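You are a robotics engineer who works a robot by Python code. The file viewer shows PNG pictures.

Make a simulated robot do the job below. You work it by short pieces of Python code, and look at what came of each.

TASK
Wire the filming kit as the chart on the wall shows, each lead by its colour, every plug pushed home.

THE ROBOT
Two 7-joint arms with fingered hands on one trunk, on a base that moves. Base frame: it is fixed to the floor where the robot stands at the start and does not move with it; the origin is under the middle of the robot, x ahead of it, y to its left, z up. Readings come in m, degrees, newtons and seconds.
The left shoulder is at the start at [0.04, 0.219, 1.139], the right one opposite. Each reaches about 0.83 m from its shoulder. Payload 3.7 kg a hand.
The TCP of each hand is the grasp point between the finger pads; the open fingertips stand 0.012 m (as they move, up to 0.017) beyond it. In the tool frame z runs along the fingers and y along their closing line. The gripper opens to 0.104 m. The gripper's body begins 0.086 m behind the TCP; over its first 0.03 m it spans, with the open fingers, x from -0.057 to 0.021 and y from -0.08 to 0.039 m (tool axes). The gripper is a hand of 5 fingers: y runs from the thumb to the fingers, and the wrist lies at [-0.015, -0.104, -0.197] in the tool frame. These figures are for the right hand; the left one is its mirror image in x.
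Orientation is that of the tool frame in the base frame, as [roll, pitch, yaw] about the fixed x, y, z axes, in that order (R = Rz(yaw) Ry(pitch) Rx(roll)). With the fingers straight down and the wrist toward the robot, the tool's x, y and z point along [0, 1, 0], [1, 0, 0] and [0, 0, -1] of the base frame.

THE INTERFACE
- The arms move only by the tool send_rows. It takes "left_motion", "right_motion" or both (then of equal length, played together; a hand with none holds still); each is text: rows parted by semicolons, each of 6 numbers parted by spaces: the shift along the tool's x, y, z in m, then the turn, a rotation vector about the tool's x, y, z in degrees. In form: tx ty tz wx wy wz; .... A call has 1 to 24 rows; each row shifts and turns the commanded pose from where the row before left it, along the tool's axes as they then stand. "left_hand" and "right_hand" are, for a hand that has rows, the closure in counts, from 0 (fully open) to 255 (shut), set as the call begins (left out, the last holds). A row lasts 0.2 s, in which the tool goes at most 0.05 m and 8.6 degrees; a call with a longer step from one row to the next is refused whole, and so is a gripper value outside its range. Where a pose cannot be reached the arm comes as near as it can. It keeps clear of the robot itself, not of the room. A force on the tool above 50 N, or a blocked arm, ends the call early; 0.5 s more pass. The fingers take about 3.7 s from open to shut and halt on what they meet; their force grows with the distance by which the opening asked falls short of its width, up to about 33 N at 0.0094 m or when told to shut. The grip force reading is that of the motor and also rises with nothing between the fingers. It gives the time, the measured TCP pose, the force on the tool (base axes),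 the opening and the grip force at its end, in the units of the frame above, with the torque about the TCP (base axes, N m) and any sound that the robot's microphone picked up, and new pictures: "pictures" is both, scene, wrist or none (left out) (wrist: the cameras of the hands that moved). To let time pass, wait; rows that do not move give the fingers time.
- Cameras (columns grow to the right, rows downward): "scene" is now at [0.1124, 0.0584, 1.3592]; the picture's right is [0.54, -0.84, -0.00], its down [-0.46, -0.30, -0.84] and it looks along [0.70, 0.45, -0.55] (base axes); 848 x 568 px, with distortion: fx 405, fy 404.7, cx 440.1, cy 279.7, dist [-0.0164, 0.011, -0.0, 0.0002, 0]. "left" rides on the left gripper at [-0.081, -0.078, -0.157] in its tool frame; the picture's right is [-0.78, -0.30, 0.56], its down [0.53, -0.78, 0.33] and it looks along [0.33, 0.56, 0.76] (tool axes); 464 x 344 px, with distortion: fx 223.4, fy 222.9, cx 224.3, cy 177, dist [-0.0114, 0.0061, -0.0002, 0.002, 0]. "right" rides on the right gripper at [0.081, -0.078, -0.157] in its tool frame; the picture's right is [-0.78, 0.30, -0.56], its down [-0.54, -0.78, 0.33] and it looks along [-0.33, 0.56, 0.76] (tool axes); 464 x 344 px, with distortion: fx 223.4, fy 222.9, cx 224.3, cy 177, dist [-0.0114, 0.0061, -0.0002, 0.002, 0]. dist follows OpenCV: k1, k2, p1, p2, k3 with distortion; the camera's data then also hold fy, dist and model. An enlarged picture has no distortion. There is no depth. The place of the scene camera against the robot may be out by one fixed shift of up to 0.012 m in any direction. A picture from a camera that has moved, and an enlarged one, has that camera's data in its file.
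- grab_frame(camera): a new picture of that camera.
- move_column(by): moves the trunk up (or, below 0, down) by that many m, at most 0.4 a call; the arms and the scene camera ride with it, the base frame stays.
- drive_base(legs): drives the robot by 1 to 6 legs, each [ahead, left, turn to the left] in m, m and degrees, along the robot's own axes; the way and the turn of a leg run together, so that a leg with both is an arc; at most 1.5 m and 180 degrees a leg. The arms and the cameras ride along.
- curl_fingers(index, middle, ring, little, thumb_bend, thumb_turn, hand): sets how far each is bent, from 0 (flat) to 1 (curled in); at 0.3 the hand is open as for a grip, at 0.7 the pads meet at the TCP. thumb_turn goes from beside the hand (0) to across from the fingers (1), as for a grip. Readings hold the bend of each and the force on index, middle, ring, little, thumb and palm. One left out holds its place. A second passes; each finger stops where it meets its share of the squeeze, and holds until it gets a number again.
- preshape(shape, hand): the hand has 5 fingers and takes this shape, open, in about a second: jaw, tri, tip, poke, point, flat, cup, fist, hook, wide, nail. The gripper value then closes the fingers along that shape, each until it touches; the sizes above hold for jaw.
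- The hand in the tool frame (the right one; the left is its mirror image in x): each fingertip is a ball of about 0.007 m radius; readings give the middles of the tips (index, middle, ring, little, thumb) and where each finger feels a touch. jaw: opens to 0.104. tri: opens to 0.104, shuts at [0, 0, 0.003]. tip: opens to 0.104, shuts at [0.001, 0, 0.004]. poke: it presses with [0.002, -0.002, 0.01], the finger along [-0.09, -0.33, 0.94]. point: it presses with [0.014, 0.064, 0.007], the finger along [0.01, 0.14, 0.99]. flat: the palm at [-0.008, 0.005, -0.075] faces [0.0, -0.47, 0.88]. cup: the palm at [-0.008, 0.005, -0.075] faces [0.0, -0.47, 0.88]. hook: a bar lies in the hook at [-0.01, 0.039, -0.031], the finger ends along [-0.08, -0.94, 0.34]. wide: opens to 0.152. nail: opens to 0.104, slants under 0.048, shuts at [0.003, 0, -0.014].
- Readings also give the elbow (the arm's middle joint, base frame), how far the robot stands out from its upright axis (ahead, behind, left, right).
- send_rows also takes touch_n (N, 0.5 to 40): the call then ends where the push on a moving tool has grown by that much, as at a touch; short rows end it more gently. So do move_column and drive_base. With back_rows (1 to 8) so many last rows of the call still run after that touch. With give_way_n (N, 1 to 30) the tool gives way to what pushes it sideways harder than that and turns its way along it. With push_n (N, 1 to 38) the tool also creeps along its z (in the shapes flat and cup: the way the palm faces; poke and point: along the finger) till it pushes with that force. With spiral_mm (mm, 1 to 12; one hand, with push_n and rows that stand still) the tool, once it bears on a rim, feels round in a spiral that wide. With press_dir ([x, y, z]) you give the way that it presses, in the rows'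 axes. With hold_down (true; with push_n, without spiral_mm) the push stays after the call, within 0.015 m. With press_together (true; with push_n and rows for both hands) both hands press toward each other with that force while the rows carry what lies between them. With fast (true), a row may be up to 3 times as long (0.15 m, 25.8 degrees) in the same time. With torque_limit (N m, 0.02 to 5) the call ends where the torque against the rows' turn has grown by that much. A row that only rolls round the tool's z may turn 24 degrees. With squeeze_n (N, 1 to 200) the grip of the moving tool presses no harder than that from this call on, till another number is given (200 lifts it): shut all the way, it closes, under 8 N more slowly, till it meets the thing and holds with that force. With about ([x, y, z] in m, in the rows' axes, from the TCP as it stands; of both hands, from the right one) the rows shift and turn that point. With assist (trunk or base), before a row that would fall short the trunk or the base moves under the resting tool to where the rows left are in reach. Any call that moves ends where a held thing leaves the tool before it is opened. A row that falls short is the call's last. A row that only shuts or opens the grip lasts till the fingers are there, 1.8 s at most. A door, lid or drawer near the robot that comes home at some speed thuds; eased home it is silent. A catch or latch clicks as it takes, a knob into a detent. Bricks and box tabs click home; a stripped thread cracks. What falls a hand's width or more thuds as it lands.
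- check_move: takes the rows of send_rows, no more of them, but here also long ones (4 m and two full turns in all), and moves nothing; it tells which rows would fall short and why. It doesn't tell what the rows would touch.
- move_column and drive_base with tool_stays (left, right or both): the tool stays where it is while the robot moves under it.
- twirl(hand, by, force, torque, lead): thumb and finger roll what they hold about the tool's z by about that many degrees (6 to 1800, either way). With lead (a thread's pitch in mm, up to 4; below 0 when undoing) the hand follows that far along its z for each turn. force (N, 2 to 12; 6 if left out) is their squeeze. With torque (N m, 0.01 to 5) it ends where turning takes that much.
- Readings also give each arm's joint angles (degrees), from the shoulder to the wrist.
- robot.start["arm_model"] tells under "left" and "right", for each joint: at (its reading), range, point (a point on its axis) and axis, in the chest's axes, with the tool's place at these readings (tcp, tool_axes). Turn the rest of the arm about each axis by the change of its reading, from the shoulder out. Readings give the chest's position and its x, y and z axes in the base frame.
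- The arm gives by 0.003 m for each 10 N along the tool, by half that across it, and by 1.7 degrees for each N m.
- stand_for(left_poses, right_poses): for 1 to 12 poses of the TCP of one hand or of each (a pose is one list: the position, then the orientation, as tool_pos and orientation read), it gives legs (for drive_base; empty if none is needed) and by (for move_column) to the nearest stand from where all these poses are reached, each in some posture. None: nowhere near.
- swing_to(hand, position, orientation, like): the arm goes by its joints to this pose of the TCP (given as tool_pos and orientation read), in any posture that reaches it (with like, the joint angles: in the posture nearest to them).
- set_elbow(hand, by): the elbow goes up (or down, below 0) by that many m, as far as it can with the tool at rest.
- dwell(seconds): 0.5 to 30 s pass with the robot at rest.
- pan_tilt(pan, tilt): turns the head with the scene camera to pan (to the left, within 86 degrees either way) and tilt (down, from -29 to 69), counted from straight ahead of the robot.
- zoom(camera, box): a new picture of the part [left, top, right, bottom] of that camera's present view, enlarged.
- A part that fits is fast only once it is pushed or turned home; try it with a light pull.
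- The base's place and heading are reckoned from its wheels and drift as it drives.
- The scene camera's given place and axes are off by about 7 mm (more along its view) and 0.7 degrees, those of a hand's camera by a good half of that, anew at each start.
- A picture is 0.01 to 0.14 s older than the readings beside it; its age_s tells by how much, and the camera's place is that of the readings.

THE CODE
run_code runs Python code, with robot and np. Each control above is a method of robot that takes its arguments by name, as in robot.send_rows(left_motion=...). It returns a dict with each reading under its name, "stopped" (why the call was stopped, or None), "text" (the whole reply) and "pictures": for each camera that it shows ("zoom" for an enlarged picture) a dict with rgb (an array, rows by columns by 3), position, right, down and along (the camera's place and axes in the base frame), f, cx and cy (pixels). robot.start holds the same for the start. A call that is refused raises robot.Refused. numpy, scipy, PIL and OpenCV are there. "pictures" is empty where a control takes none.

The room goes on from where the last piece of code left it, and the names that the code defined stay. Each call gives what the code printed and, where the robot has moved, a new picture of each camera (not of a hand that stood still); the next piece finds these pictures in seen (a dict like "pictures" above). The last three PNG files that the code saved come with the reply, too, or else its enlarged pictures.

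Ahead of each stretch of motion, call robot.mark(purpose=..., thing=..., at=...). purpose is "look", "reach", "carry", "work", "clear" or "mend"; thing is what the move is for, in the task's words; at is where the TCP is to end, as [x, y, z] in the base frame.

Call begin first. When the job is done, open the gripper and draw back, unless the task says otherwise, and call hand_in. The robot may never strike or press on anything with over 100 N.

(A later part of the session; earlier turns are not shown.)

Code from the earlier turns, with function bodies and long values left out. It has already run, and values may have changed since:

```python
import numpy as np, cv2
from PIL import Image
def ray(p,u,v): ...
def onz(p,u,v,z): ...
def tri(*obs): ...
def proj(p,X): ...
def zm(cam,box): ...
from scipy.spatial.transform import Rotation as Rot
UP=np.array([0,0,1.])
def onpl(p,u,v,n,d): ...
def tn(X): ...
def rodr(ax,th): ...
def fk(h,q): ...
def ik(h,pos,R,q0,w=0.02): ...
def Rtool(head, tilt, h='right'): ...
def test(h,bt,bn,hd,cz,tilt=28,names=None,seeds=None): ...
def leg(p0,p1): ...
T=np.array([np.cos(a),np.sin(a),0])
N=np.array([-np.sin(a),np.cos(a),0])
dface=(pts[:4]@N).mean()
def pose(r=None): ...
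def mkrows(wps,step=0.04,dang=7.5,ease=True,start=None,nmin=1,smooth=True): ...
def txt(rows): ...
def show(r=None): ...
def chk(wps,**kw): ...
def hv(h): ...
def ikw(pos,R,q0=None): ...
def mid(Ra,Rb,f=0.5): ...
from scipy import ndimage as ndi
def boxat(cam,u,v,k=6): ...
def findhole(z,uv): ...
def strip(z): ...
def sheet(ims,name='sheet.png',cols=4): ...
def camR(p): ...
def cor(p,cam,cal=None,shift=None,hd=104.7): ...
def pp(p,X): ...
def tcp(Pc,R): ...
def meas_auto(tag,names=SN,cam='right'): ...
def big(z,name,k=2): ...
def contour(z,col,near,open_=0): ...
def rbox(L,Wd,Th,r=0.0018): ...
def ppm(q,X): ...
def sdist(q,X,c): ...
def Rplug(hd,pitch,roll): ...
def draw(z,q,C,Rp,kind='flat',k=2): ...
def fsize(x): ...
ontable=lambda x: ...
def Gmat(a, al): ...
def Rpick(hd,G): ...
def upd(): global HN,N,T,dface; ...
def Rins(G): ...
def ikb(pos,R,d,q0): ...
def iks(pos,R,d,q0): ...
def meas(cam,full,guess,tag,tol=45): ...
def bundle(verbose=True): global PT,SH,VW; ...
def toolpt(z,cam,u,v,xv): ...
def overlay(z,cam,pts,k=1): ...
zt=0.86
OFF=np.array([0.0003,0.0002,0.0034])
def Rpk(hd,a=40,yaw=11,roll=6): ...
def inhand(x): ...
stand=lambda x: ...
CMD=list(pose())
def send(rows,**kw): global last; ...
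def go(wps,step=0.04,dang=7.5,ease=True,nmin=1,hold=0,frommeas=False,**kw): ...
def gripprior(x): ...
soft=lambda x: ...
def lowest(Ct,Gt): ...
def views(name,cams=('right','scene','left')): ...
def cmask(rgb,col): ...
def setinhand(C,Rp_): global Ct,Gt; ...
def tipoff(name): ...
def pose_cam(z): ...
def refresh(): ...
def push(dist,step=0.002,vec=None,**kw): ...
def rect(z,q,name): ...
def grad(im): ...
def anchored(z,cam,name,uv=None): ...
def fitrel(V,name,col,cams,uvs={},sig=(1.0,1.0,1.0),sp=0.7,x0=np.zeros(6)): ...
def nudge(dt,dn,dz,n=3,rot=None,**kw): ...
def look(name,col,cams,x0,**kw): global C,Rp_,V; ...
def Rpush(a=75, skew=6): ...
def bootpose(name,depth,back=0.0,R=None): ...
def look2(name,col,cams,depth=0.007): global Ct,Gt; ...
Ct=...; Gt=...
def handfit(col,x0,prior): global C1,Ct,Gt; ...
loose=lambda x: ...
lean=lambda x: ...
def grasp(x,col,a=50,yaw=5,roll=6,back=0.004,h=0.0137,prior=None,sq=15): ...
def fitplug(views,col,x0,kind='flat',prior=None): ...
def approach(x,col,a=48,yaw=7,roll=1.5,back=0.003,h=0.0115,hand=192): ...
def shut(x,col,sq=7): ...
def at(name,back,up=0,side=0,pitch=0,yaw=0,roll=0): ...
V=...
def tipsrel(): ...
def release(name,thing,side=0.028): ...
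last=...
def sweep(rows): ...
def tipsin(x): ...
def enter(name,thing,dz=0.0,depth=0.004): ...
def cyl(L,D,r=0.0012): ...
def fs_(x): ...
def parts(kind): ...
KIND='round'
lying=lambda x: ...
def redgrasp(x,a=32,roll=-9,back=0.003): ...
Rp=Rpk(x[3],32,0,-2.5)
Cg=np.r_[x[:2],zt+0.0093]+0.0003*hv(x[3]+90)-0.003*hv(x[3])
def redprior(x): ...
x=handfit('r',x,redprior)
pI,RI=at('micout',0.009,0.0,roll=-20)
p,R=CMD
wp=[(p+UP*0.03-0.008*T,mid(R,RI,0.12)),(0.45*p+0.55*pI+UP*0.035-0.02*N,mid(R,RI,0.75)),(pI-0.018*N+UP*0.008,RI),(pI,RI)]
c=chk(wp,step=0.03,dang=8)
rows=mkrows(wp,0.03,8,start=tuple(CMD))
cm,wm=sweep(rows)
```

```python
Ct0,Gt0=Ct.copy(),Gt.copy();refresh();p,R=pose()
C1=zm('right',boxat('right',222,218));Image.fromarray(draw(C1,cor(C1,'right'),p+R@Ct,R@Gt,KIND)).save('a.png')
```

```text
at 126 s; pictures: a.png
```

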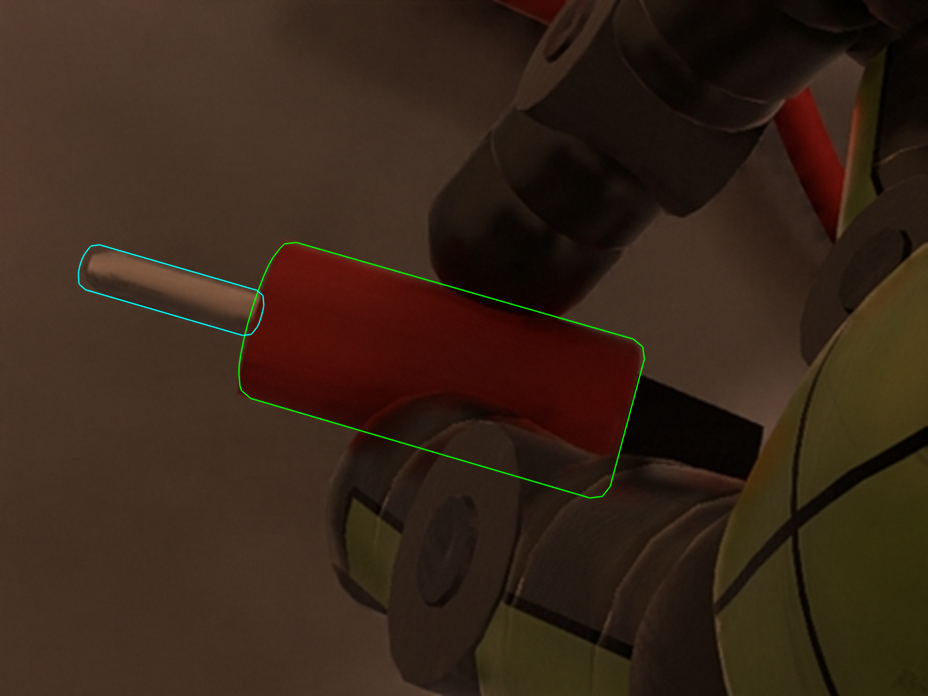

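```python
send(rows[2:],right_hand=255,squeeze_n=9);refresh()
look('micout','r',['right','scene'],[0,0,0,0,0,0],sig=(5,5,5),sp=2);tipsrel()
```

```text
t 128.9 stopped stopped in row 12 (right hand): the held thing left the tool; the commanded pose is now the measured one | pos [0.8644, 0.3163, 0.9078] ori [-105.3, -7.6, 52.1] | F [0.2, 0.6, 0.2] M [-0.02, -0.02, 0.01]
  gap 0.0001 grip 0.0 ff [0.0, 0.0, 0.0, 0.0, 0.1, 0.1] q [101.9, 82.9, -112.5, 94.2, -74.0, 43.1, -37.1]
  tips [0.0029, 0.0062, 0.0038] [0.0006, -0.0054, 0.0027]
  * right joints allow a turn about the tool's z of: [290.0, -50.0]
  * stopped in row 12 (right hand): the held thing left the tool; the commanded pose is now the measured one
  meas-cmd (t,n,z mm) [ 2.2 -0.3  0.7] deg [ 0.2  0.4 -0.4]
right plate offset mm -1.375 -0.25
scene plate offset mm -1.25 0.25
shift from dead reckoning [ 1.5 -5.6 -1.4 -2.2  0.  -2.3] | tip-socket (t,n,z mm) [  3.6 -15.4  -2. ] centre [  2.4 -43.4  -1. ] | yaw,pitch,roll [ -2.5  -2.1 -19.6]
tips rel plug [[0.0046, -0.0032, -0.0037], [0.0018, -0.0036, 0.0078]]
at 129 s; pictures: scene, right, f_right.png, f_scene.png
```

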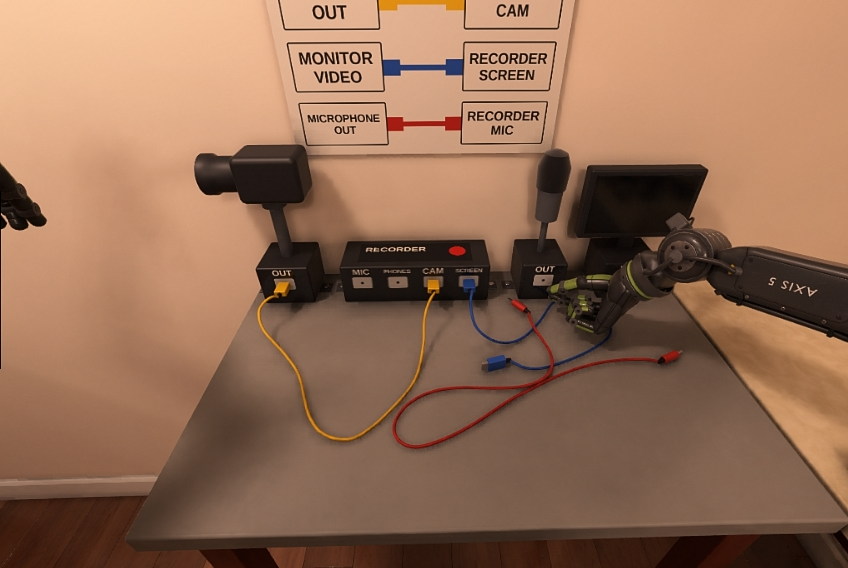

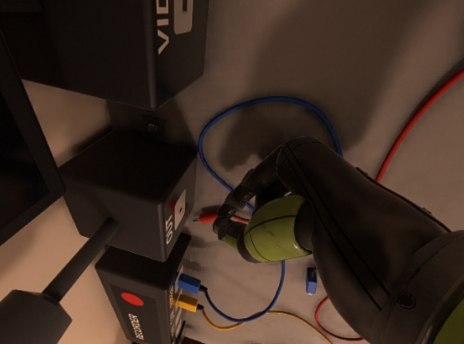

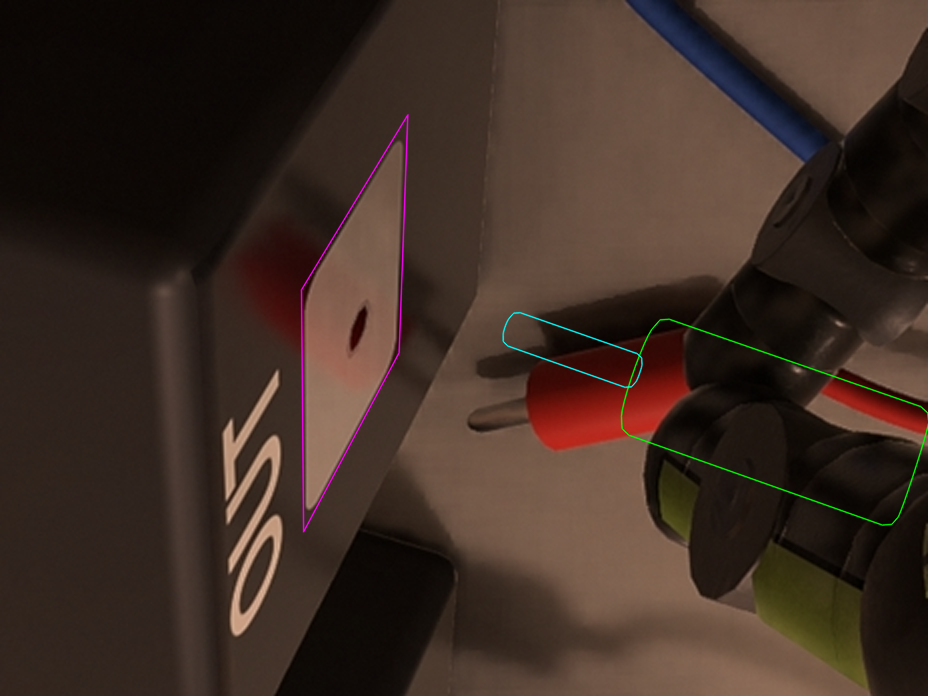

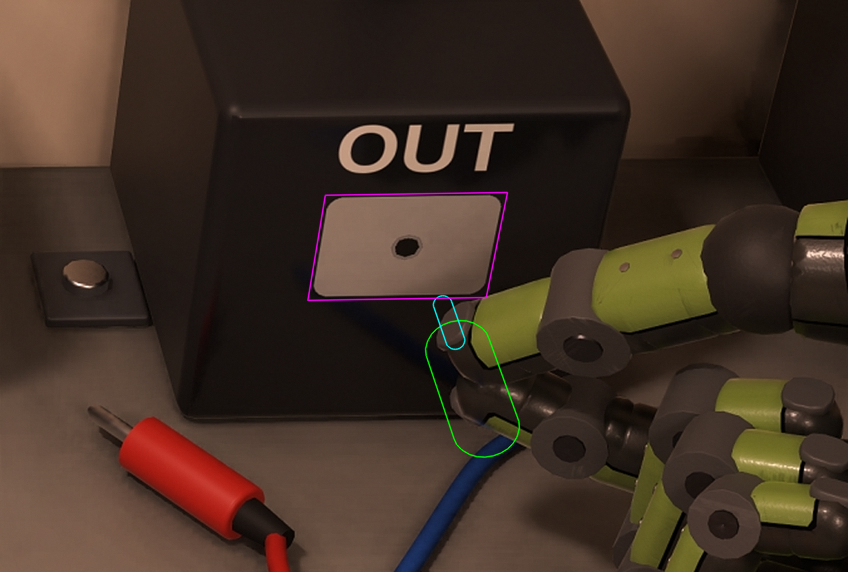

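```python
Dr=V['scene'];g=onz(cor(Dr,'scene'),192,478,0.866)
xr=fitplug([('scene',Dr)],'r',[g[0],g[1],0.866,122,0,-90],kind='round',prior=lying)
q=anchored(Dr,'scene','micout');print('centre',tn(xr[:3]),'heading in table frame',xr[3]-HN+90,'tip',tn(onz(q,90,408,0.866)),'boot',tn(onz(q,287,538,0.866)),'corner',tn(onz(q,182,418,zt)),dface)
for uv in [(535,335),(550,355),(552,370),(553,303),(535,327),(510,341)]: print(uv,tn(onz(cor(seen['scene'],'scene'),*uv,0.862)))
```

```text
fit [  0.8155   0.3421   0.866  120.1068   0.0374 -90.0012] cost 35.9 n 121
scene plate offset mm -1.25 0.25
centre [0.7705 0.4341 0.866 ] heading in table frame 126.75154726360604 tip [0.7553 0.4559 0.866 ] boot [0.787 0.415 0.866] corner [0.7753 0.4596 0.86  ] 0.4569699286260202
(535, 335) [0.7843 0.3636 0.862 ]
(550, 355) [0.7981 0.3188 0.862 ]
(552, 370) [0.7938 0.2885 0.862 ]
(553, 303) [0.8344 0.4449 0.862 ]
(535, 327) [0.7884 0.3827 0.862 ]
(510, 341) [0.741  0.3509 0.862 ]
at 129 s; pictures: fit0.png
```

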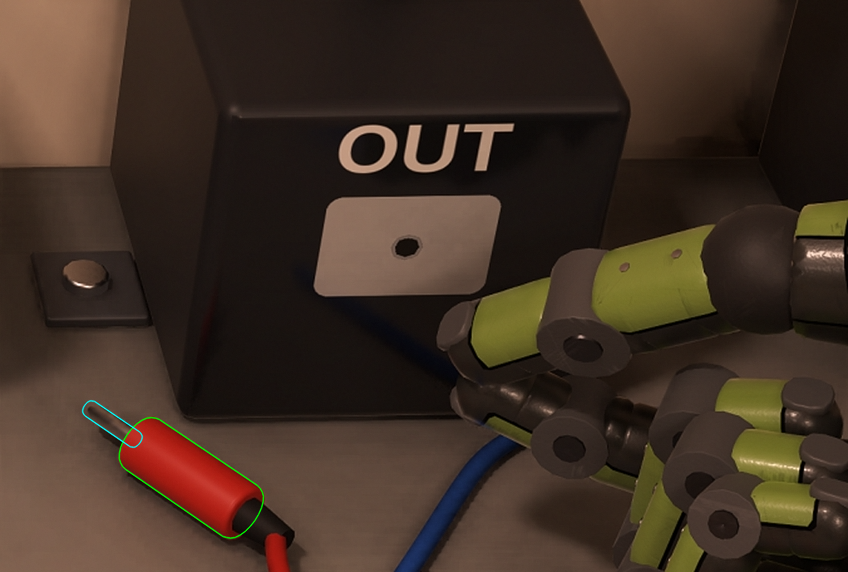

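```python
def W(t,n,z): return t*T+n*N+z*UP
Rp=Rpk(xr[3],24,12,0);pH=W(0.778,0.398,zt+0.05)
robot.mark(purpose='mend',thing='red lead, first plug (pick it up again)',at=[float(v) for v in xr[:3]])
p,R=CMD
wp=[(0.5*(p+pH)+UP*0.012-0.005*N,mid(R,Rp,0.5)),(pH,Rp)];c=chk(wp,step=0.03,dang=8);cm,wm=sweep(mkrows(wp,0.03,8,start=tuple(CMD)))
if 'every row' in c['text'] and cm<0.44:
    go(wp,step=0.03,dang=8,right_hand=120)
    last=robot.preshape(shape='nail',hand='right');show()
    go([(W(0.776,0.418,zt+0.028),Rp)],step=0.005,right_hand=198,hold=1)
    print(last['right_fingertips'],last['right_bend'])
    x=handfit('r',xr,lying);big(zm('right',[185,135,315,280]),'a.png');big(zm('scene',boxat('scene',520,295,6)),'b.png',1)
```

```text
11 rows: every row is in reach
right fingertips at the last pose, as now bent (base frame): [[0.824, 0.31, 0.907], [0.825, 0.276, 0.955], [0.828, 0.258, 0.955], [0.83, 0.245, 0.956], [0.813, 0.305, 0.908]]
cam nearest the devices [0.915 0.402 1.092]
wrist nearest the devices [0.934 0.3   1.065]
tcp nearest the devices [0.82  0.413 0.909]
knuckle height [0.021 0.025 0.03  0.036 0.043 0.047 0.05  0.053 0.056 0.059 0.061]
t 132.1 stopped None | pos [0.8167, 0.3052, 0.9084] ori [180.0, -24.1, 108.1] | F [0.5, 0.2, -0.3] M [-0.01, 0.03, 0.05]
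  gap 0.0546 grip 0.0 ff [0.0, 0.0, 0.0, 0.0, 0.1, 0.1] q [110.0, 55.3, -120.9, 105.9, -124.4, 87.5, -31.5]
  tips [-0.0005, 0.0344, 0.004] [-0.0005, -0.0358, 0.0038]
  * right joints allow a turn about the tool's z of: [230.0, -100.0]
  meas-cmd (t,n,z mm) [-2.1 -0.3 -1.6] deg [ 0.1  0.  -0. ]
t 133.0 stopped None | pos [0.817, 0.3052, 0.9085] ori [-179.9, -24.1, 108.0] | F [0.1, -0.6, 0.8] M [0.02, 0.0, -0.01]
  gap 0.0977 grip 0.1 ff [0.0, 0.1, 0.1, 0.0, 0.1, 0.0] q [110.0, 55.3, -120.9, 105.9, -124.4, 87.5, -31.5]
  tips [-0.0001, 0.0573, 0.0031] [-0.0002, -0.0581, 0.0009]
t 135.6 stopped None | pos [0.8189, 0.3249, 0.8882] ori [-179.9, -24.1, 108.0] | F [-0.3, 0.0, -0.7] M [0.0, 0.0, -0.02]
  gap 0.0229 grip 0.0 ff [0.0, 0.0, 0.0, 0.1, 0.1, 0.0] q [107.4, 52.6, -122.5, 100.2, -125.1, 82.9, -31.6]
  tips [0.004, 0.0184, -0.0143] [0.0018, -0.019, -0.0148]
  * right joints allow a turn about the tool's z of: [230.0, -100.0]
  meas-cmd (t,n,z mm) [-0.2 -0.5  0.2] deg [ 0.1  0.1 -0.1]
[[0.004, 0.0184, -0.0143], [-0.0079, -0.0044, -0.0477], [-0.0245, -0.0073, -0.0551], [-0.0365, -0.0077, -0.0626], [0.0018, -0.019, -0.0148]] [0.71, 0.93, 0.95, 0.96, 0.5, 1.0]
fit [  0.8159   0.3409   0.8659 120.0889   0.0109 -90.003 ] cost 38.8 n 165
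tips in plug frame (idx,thumb) [[-0.0206, -0.0363, -0.0114], [-0.0149, -0.0358, 0.0256]]
plug centre in tool [0.0054 0.0029 0.026 ] axis [ 0.8931 -0.2085  0.3986] normal [-0.1902 -0.978  -0.0855]
at 136 s; pictures: scene, right, fit0.png, a.png, b.png
```

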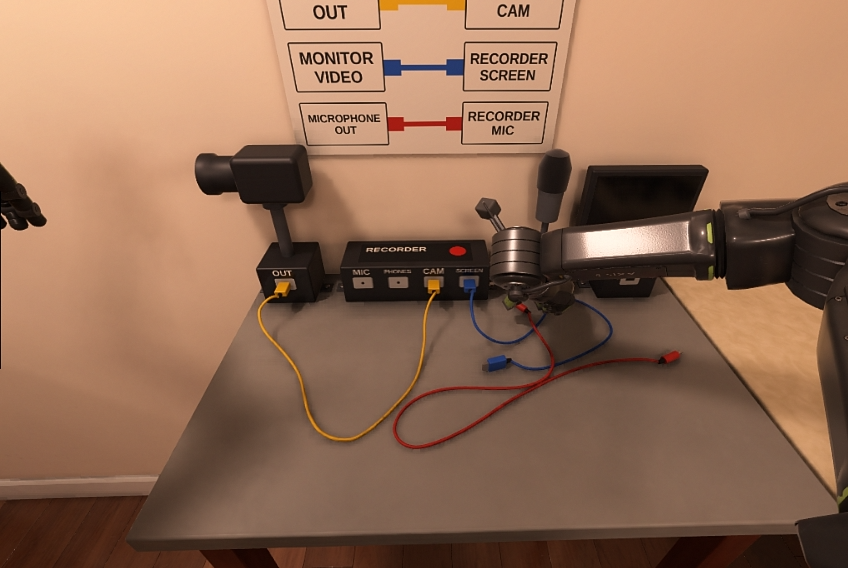

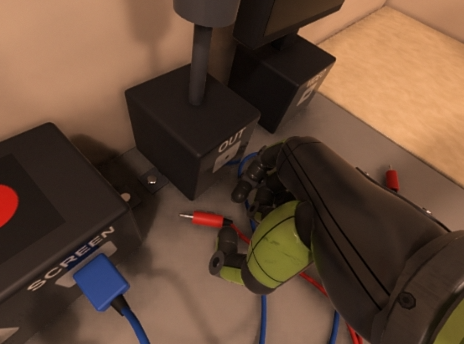

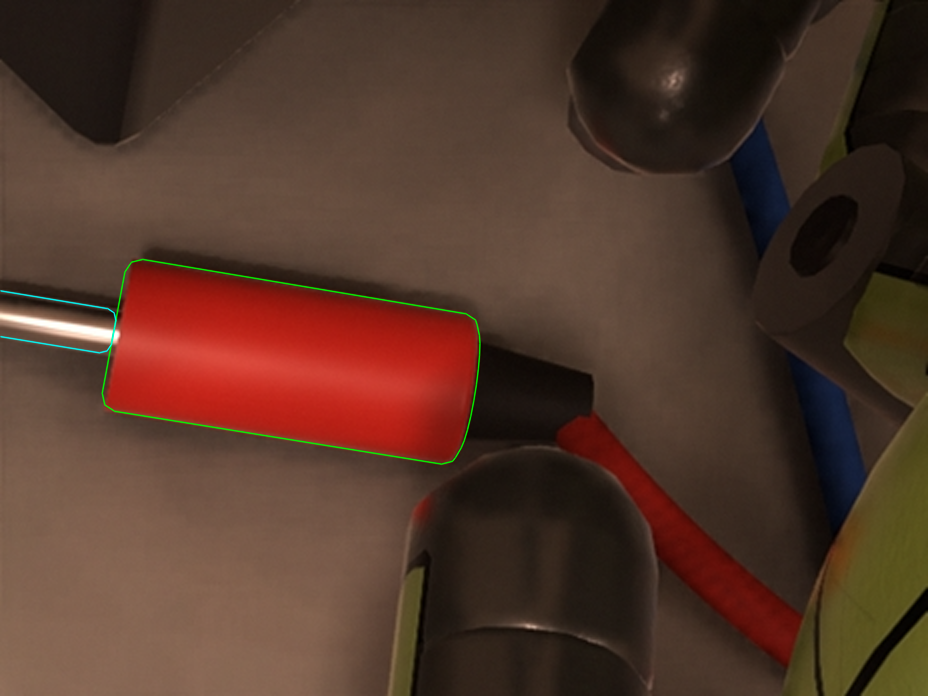

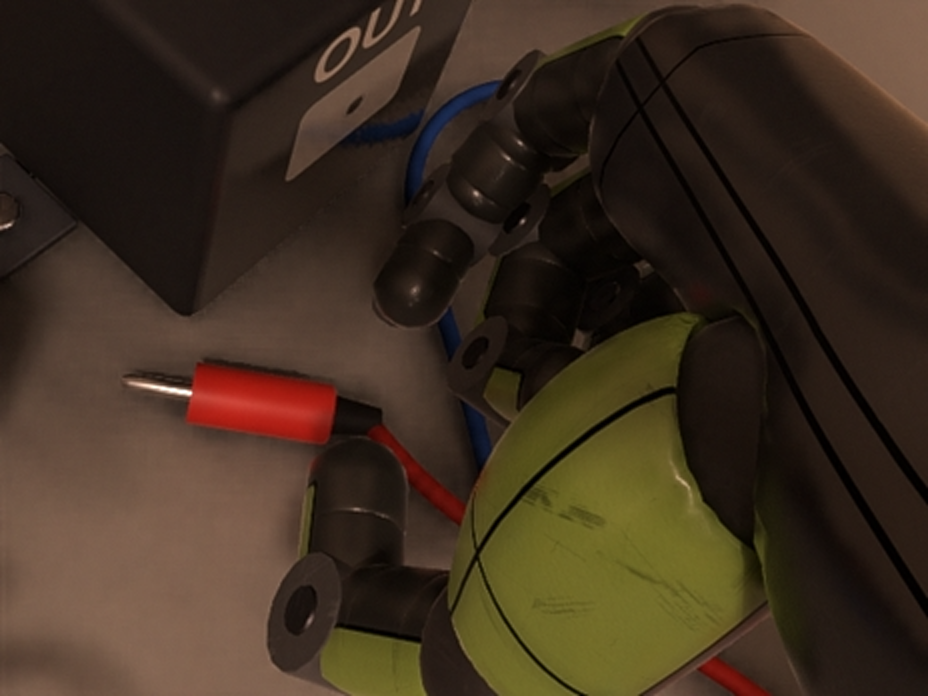

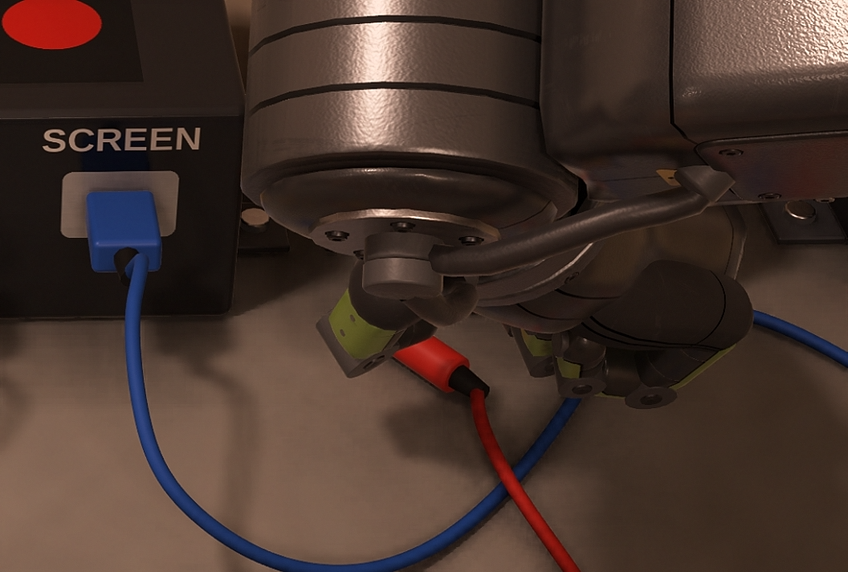

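```python
OFFT=OFF.copy();OFFN=np.array([0.003,-0.0003,-0.0145]);OFF=OFFN
Rp=Rpk(x[3],12,13,0);Cg=np.r_[x[:2],zt+0.007]-0.005*hv(x[3])
go([(tcp(Cg+UP*0.016,Rp),Rp)],step=0.008,dang=5,frommeas=True)
go([(tcp(Cg,Rp),Rp)],step=0.004,frommeas=True,touch_n=3)
x=handfit('r',x,lying);big(zm('right',[185,135,315,280]),'a.png')
```

```text
t 136.7 stopped None | pos [0.819, 0.3365, 0.8704] ori [-179.9, -12.1, 107.3] | F [0.3, 1.1, 0.1] M [0.01, 0.02, 0.03]
  gap 0.0229 grip 0.0 ff [0.1, 0.1, 0.0, 0.2, 0.0, 0.0] q [104.7, 45.7, -121.6, 86.9, -114.6, 84.9, -44.1]
  tips [0.004, 0.0184, -0.0143] [0.0018, -0.019, -0.0148]
  * right joints allow a turn about the tool's z of: [100.0, -90.0]
  meas-cmd (t,n,z mm) [-0.8 -0.5  1.7] deg [0.1 0.1 0.2]
t 138.6 stopped stopped in row 6 (right hand): the force on the tool changed by as much as was asked; the commanded pose now lies on the row's line, as far along as the tool got | pos [0.8198, 0.3368, 0.8543] ori [-179.8, -12.1, 106.9] | F [-0.1, -0.4, 1.3] M [-0.01, 0.02, 0.01]
  gap 0.0231 grip 0.0 ff [0.2, 0.0, 0.0, 0.1, 0.6, 0.1] q [102.5, 45.0, -121.8, 85.7, -115.4, 83.6, -42.8]
  tips [0.004, 0.0184, -0.0143] [0.0018, -0.019, -0.0148]
  * right_touch: [-, -, -, -, [-0.0027, -0.0221, -0.0082]]
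  * right joints allow a turn about the tool's z of: [90.0, -90.0]
  * stopped in row 6 (right hand): the force on the tool changed by as much as was asked; the commanded pose now lies on the row's line, as far along as the tool got
  meas-cmd (t,n,z mm) [ 0.2 -0.2  3.8] deg [0.1 0.3 0. ]
fit [  0.8155   0.3416   0.866  120.4794  -0.0137 -90.0004] cost 66.6 n 184
tips in plug frame (idx,thumb) [[-0.0088, -0.0024, -0.0181], [-0.0021, -0.0025, 0.0187]]
plug centre in tool [ 0.0076 -0.0013 -0.011 ] axis [ 0.9503 -0.2364  0.2025] normal [-0.2314 -0.9717 -0.0483]
at 139 s; pictures: scene, right, fit0.png, a.png
```

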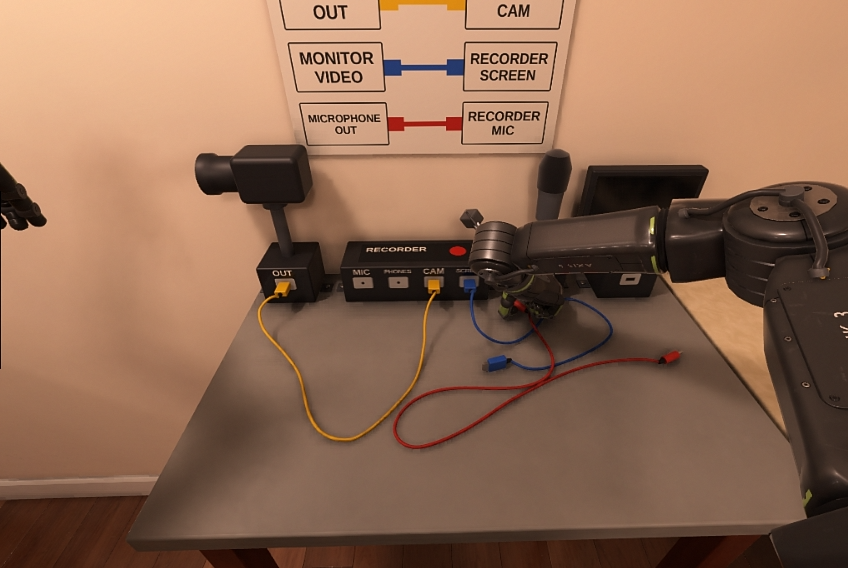

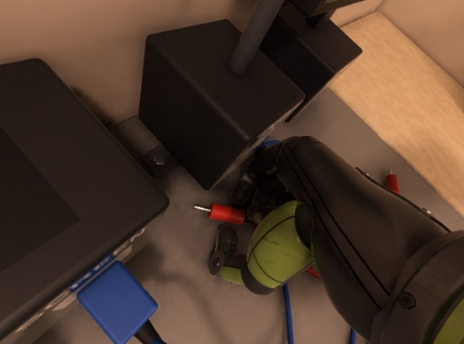

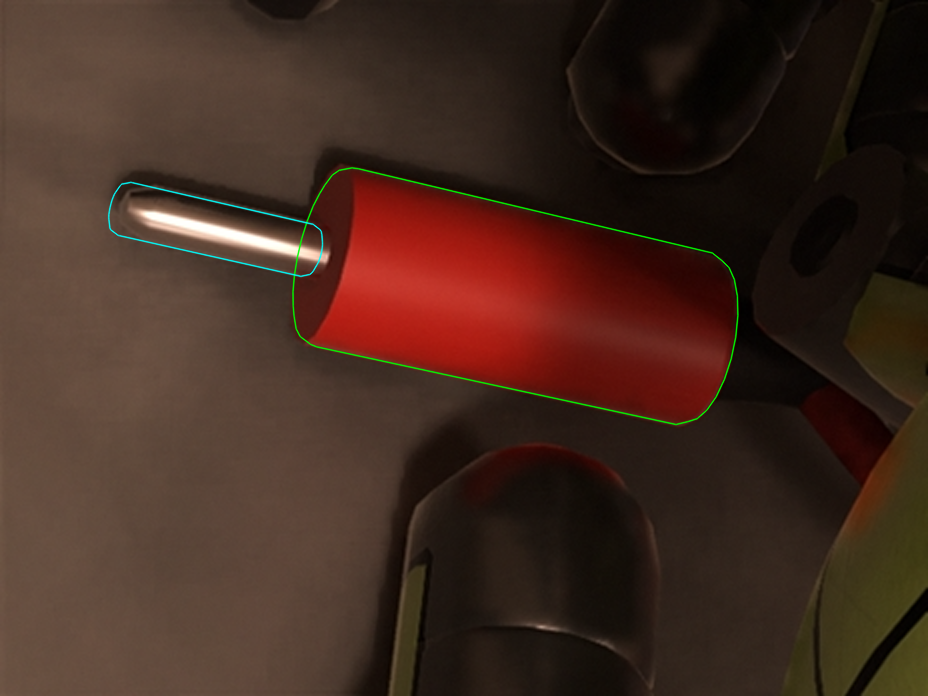

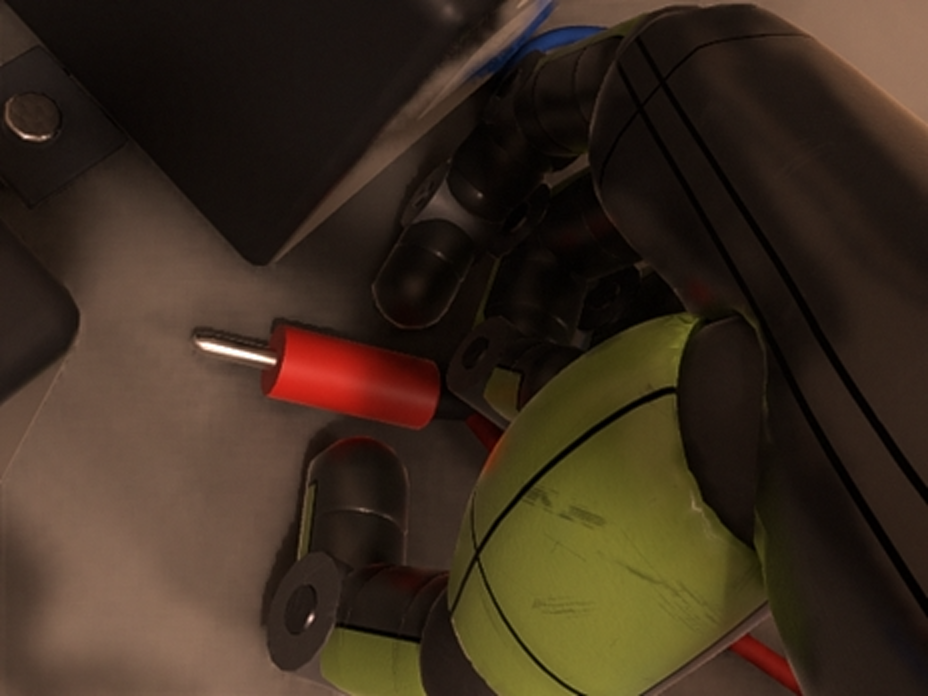

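```python
p,R=pose()
send([np.zeros(6)],right_hand=255,squeeze_n=5,push_n=3,press_dir=[float(v) for v in R.T@(-UP)])
def redprior(x):
    p,R=pose();tp=np.array(last['right_fingertips'])[[0,4]]@R.T+p;u=(tp[0]-tp[1])/np.linalg.norm(tp[0]-tp[1])
    return [(tp.mean(0)-x[:3])@u/0.0002,x[4]/1.0,(x[5]+90)/0.1]
x=handfit('r',x-[0,0,0,4,0,0],redprior)
```

```text
t 140.1 stopped None | pos [0.8204, 0.3368, 0.8528] ori [-179.9, -12.1, 106.9] | F [0.1, 0.2, 2.3] M [0.0, 0.0, 0.0]
  gap 0.0069 grip 4.9 ff [5.4, 0.0, 0.0, 0.0, 5.0, 0.0] q [102.5, 45.1, -121.9, 85.9, -115.5, 83.6, -42.6]
  tips [0.0045, 0.0093, -0.0142] [0.0035, -0.0135, -0.0156]
  * right_touch: [[0.0019, 0.0064, -0.0122], -, -, -, [0.0027, -0.0077, -0.0123]]
  * right joints allow a turn about the tool's z of: [90.0, -90.0]
  meas-cmd (t,n,z mm) [ 0.6  0.1 -1.5] deg [ 0.  -0.1 -0. ]
fit [  0.8143   0.3397   0.8654 117.1341  -0.4991 -90.0017] cost 128.7 n 206
tips in plug frame (idx,thumb) [[-0.0059, -0.0027, -0.0107], [-0.0031, -0.0039, 0.0119]]
plug centre in tool [ 0.0077 -0.0023 -0.0107] axis [ 0.96   -0.1807  0.2137] normal [-0.1767 -0.9835 -0.0378]
at 140 s; pictures: scene, right, fit0.png
```

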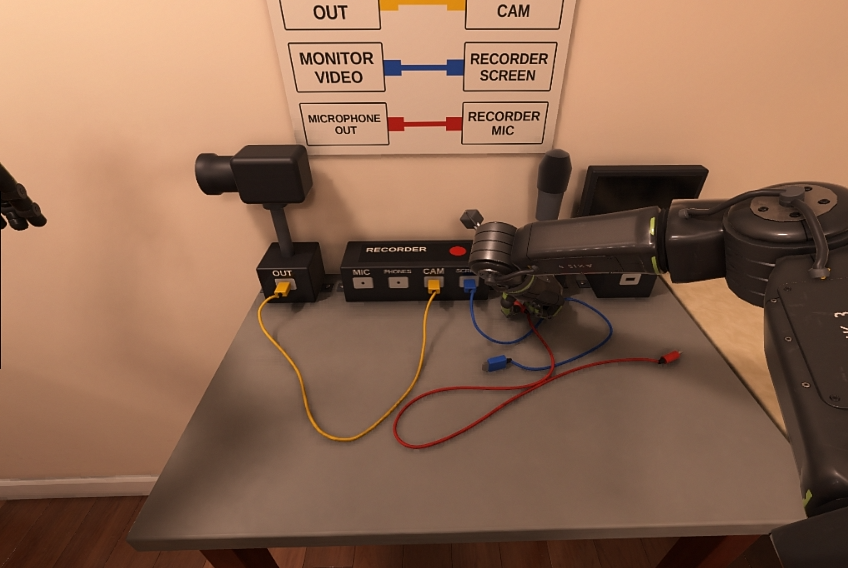

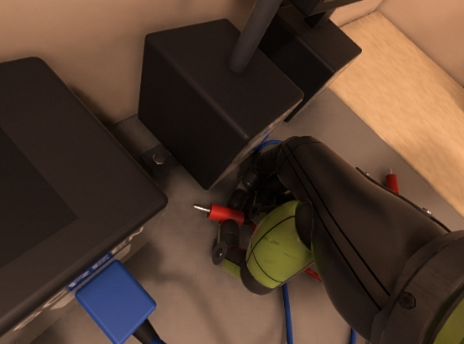

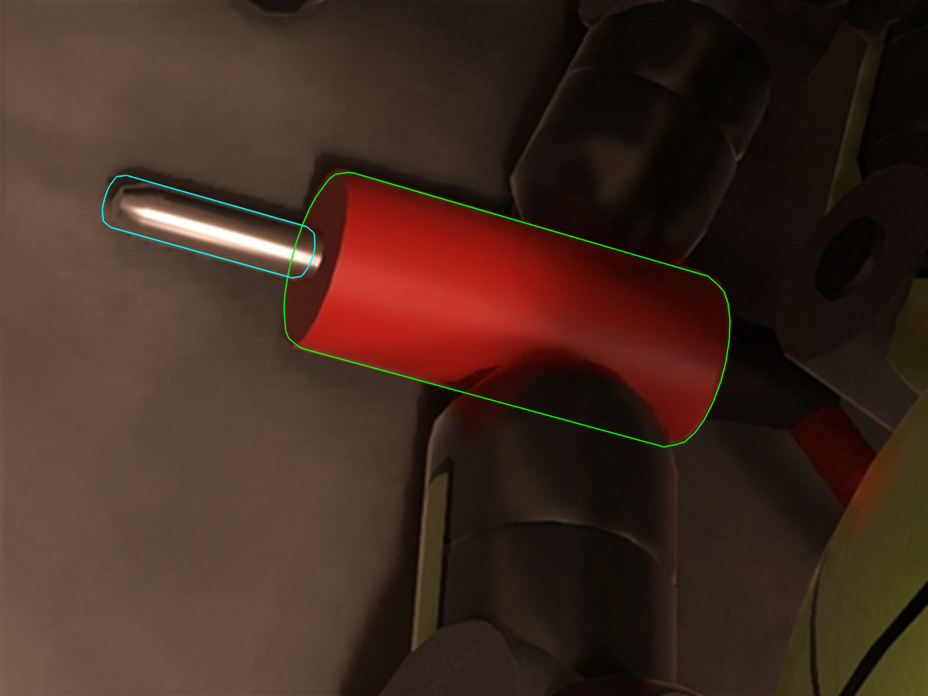

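```python
TIPL=0.0277
pI,RI=at('micout',0.010,0.0,roll=-95)
p,R=CMD
wp=[(p+UP*0.014-0.008*N,mid(R,RI,0.1)),(0.5*p+0.5*pI+UP*0.012-0.016*N,mid(R,RI,0.6)),(pI,RI)]
c=chk(wp,step=0.011,dang=6);rows=mkrows(wp,0.011,6,start=tuple(CMD));cm,wm=sweep(rows)
if 'every row' in c['text']:
    robot.mark(purpose='carry',thing='red lead, first plug to MICROPHONE OUT',at=[float(v) for v in at('micout',-0.0135,roll=-95)[0]])
    send(rows);refresh();V=views('micout',('right','scene'))
```

```text
8 rows: every row is in reach
right fingertips at the last pose, as now bent (base frame): [[0.868, 0.317, 0.906], [0.847, 0.302, 0.939], [0.839, 0.286, 0.943], [0.834, 0.274, 0.946], [0.847, 0.322, 0.905]]
cam nearest the devices [0.726 0.475 1.067]
wrist nearest the devices [0.688 0.376 1.071]
tcp nearest the devices [0.776 0.427 0.857]
knuckle height [0.016 0.025 0.031 0.038 0.044 0.047 0.051 0.053]
t 142.1 stopped None | pos [0.858, 0.3168, 0.8924] ori [174.7, -13.0, 74.0] | F [-0.3, 0.5, -0.1] M [0.01, 0.01, 0.0]
  gap 0.0068 grip 2.8 ff [3.0, 0.0, 0.1, 0.0, 2.9, 0.0] q [102.3, 39.1, -119.4, 73.1, -104.1, 104.9, -24.6]
  tips [0.0041, 0.0099, -0.013] [0.0035, -0.0135, -0.0156]
  * right_touch: [[0.0032, 0.0055, -0.0134], -, -, -, [0.002, -0.007, -0.0128]]
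  * right joints allow a turn about the tool's z of: [210.0, -130.0]
  meas-cmd (t,n,z mm) [-0.9  0.2 -0.1] deg [-0.4 -0.3 -0.1]
at 142 s; pictures: scene, right, v_right.png, v_scene.png
```

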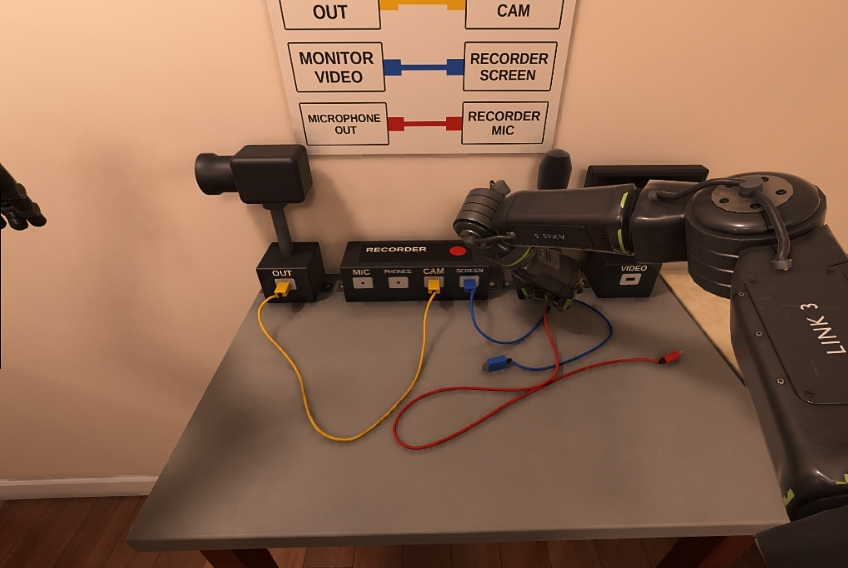

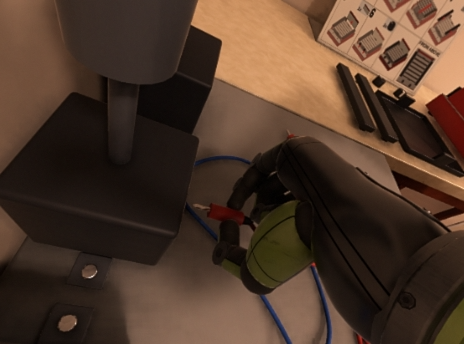

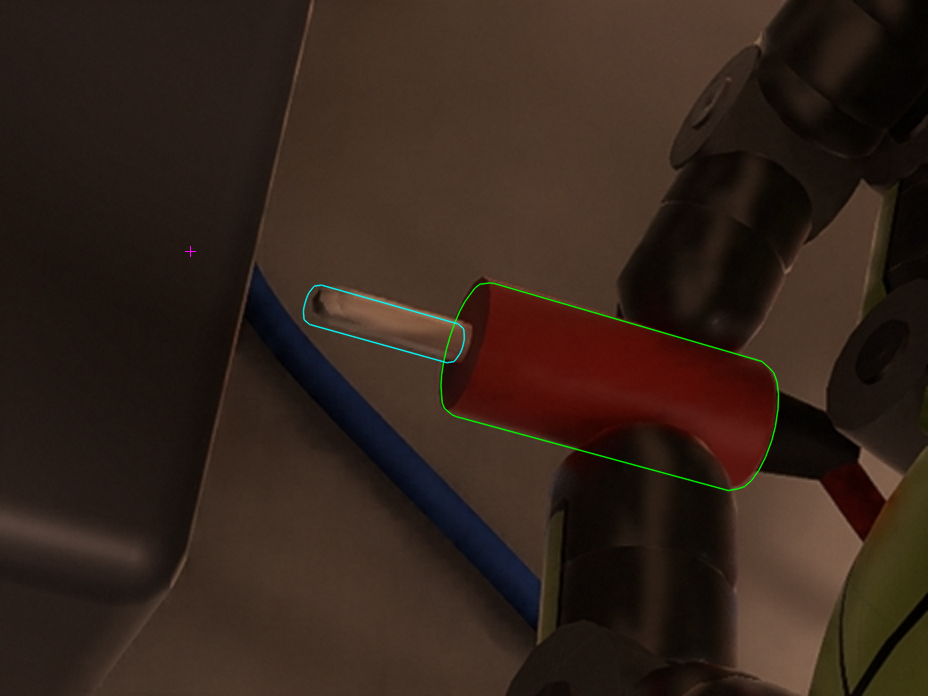

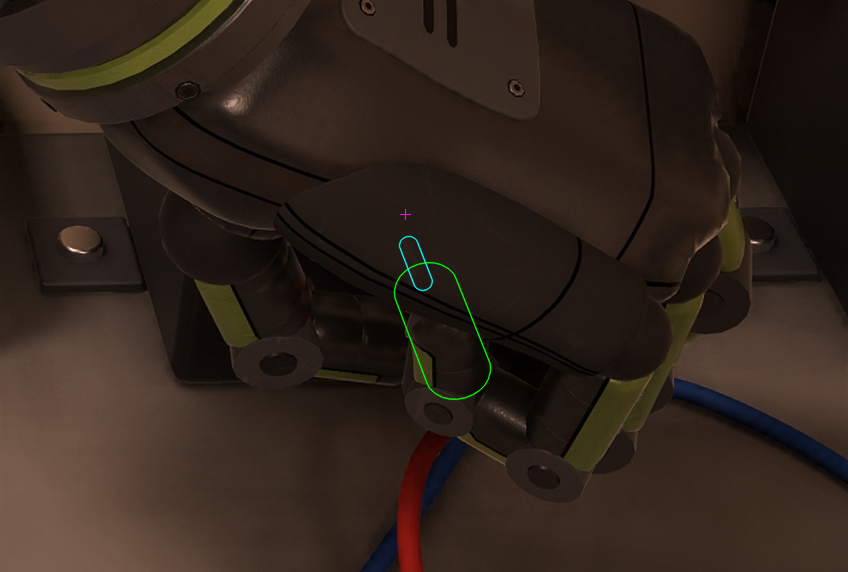

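```python
Zs=zm('right',boxat('right',90,271));big(Zs,'a.png')
def blob(z,uv,rad):
    g=cv2.GaussianBlur(z['rgb'][...,0].astype(np.float32),(0,0),1.0);u,v=map(int,uv);m=np.zeros(g.shape,bool);m[max(v-rad,0):v+rad,max(u-rad,0):u+rad]=True
    bg=np.percentile(g[m],15);lab,n=ndi.label(ndi.binary_fill_holes((g>bg+18)&m));k=lab==lab[v,u];cy,cx=ndi.center_of_mass(k);return cx,cy,k.sum()
b1=blob(Dr,(85,273),32);b2=blob(Zs,(232,174),70);print(b1,b2)
qs=anchored(Dr,'scene','micout');qr=cor(Zs,'right')
for h in (0.004,0.006,0.008): print(h,tn(onz(qs,*b1[:2],zt+h)),tn(onz(qr,*b2[:2],zt+h)))
p,R=pose();x0=np.r_[p+R@Ct,Rot.from_matrix(R@Gt).as_euler('ZYX',degrees=True)*[1,-1,1]]
def heldprior(x0):
    def f(x):
        p,R=pose();tp=np.array(last['right_fingertips'])[[0,4]]@R.T+p;u=(tp[0]-tp[1])/np.linalg.norm(tp[0]-tp[1])
        return [(tp.mean(0)-x[:3])@u/0.0002,(x[4]-x0[4])/1.0,(x[5]-x0[5])/0.1]
    return f
print('before',tipoff('micout'))
x=handfit('r',x0,heldprior(x0));print(tipoff('micout'),x[3]-HN,x[4],last['right_tool_pos'])
```

```text
(np.float64(82.8814489571899), np.float64(272.9495060373216), np.int64(911)) (np.float64(226.81982530977047), np.float64(179.9770465163518), np.int64(4923))
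scene plate offset mm -1.25 0.25
0.004 [0.7617 0.5042 0.864 ] [0.7601 0.5018 0.864 ]
0.006 [0.7611 0.5015 0.866 ] [0.7598 0.5015 0.866 ]
0.008 [0.7605 0.4988 0.868 ] [0.7595 0.5012 0.868 ]
before [-0.0023 -0.0111  0.0011]
fit [  0.8548   0.3215   0.9055  82.7299  -0.3135 -95.2862] cost 146.9 n 204
tips in plug frame (idx,thumb) [[-0.0062, -0.0018, -0.0112], [-0.0032, -0.0042, 0.0121]]
plug centre in tool [ 0.0077 -0.0022 -0.0104] axis [ 0.9617 -0.1745  0.2116] normal [-0.1706 -0.9847 -0.0365]
[-0.0019 -0.011   0.0009] -0.6252910485181502 -0.3135011718401114 [0.85632, 0.31561, 0.89395]
at 142 s; pictures: a.png, fit0.png
```

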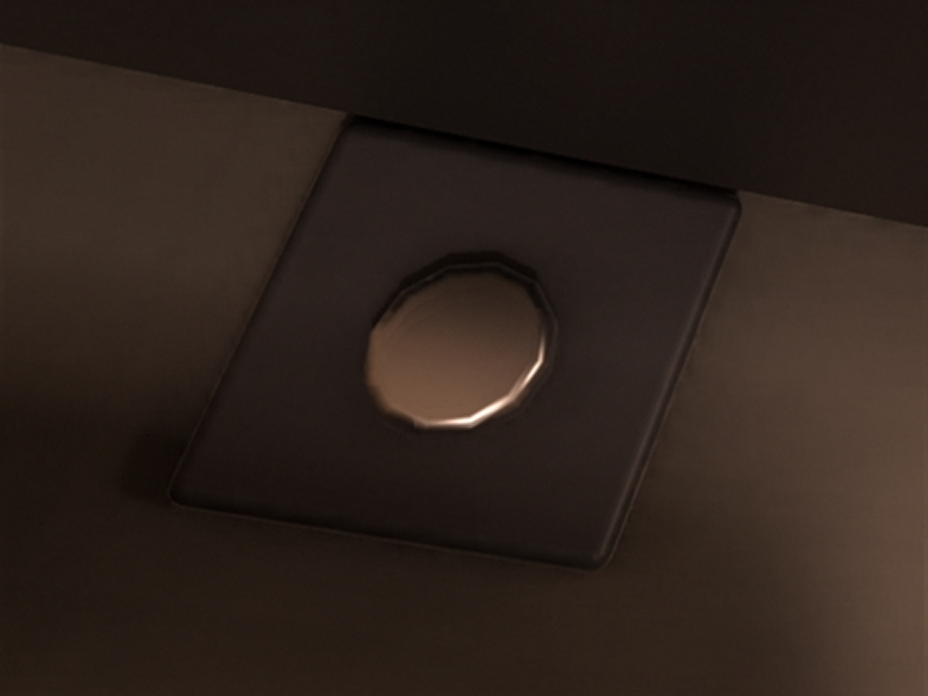

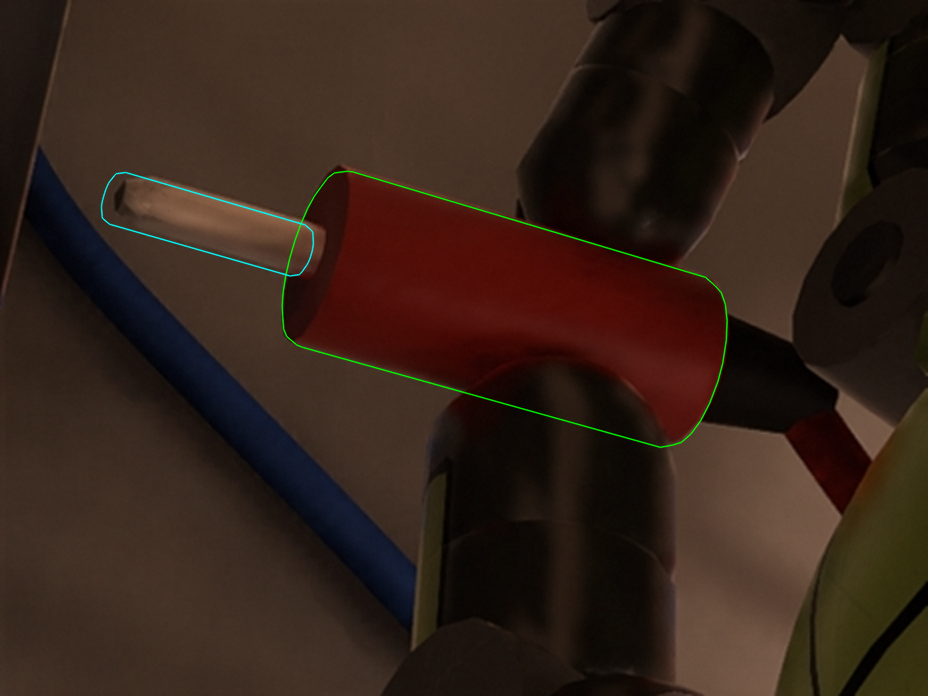

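```python
robot.mark(purpose='work',thing='red plug into MICROPHONE OUT',at=[float(v) for v in pose()[0]+0.0245*N])
p,R=CMD
go([(p+0.0006*T+0.007*N,R),(p+0.0006*T+0.021*N,R)],step=0.003,touch_n=2.5)
print('by tool reading',tipoff('micout'));refresh();print('by camera',tipoff('micout'),tn(np.array(last['right_contact_force'])))
def rednow(name):
    p,R=pose();x0=np.r_[p+R@Ct,Rot.from_matrix(R@Gt).as_euler('ZYX',degrees=True)*[1,-1,1]]
    x=handfit('r',x0,heldprior(x0));print('tip',tipoff(name),'yaw',round(x[3]-HN,1),'pitch',round(x[4],1));return x
x=rednow('micout')
```

```text
t 144.6 stopped stopped in row 9 (right hand): the force on the tool changed by as much as was asked; the commanded pose now lies on the row's line, as far along as the tool got | pos [0.8592, 0.3365, 0.8925] ori [174.7, -13.5, 74.2] | F [0.3, -1.5, -1.0] M [0.01, 0.02, 0.02]
  gap 0.0068 grip 2.7 ff [2.6, 0.0, 0.0, 0.1, 2.8, 0.0] q [101.1, 36.8, -119.4, 66.7, -104.8, 103.1, -28.2]
  tips [0.0041, 0.0099, -0.013] [0.002, -0.0129, -0.0145]
  * right_touch: [[0.0012, 0.0041, -0.0113], -, -, -, [0.0049, -0.0083, -0.0114]]
  * right joints allow a turn about the tool's z of: [60.0, -130.0]
  * stopped in row 9 (right hand): the force on the tool changed by as much as was asked; the commanded pose now lies on the row's line, as far along as the tool got
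  meas-cmd (t,n,z mm) [-2.5 -1.1 -0. ] deg [ 0.1 -0.3  0.1]
by tool reading [-0.0017  0.0099 -0.0003]
by camera [-0.0004  0.0098 -0.0014] [ 0.4716 -1.4552 -1.    ]
fit [  0.8581   0.3371   0.9016  77.9148   0.0959 -95.4079] cost 135.2 n 183
tips in plug frame (idx,thumb) [[-0.0001, -0.0032, -0.0115], [-0.0005, -0.0043, 0.0114]]
plug centre in tool [ 0.0025 -0.0015 -0.01  ] axis [ 0.9713 -0.0865  0.2216] normal [-0.0848 -0.9962 -0.0172]
tip [ 0.0019  0.0047 -0.0029] yaw -5.4 pitch 0.1
at 145 s; pictures: scene, right, fit0.png
```

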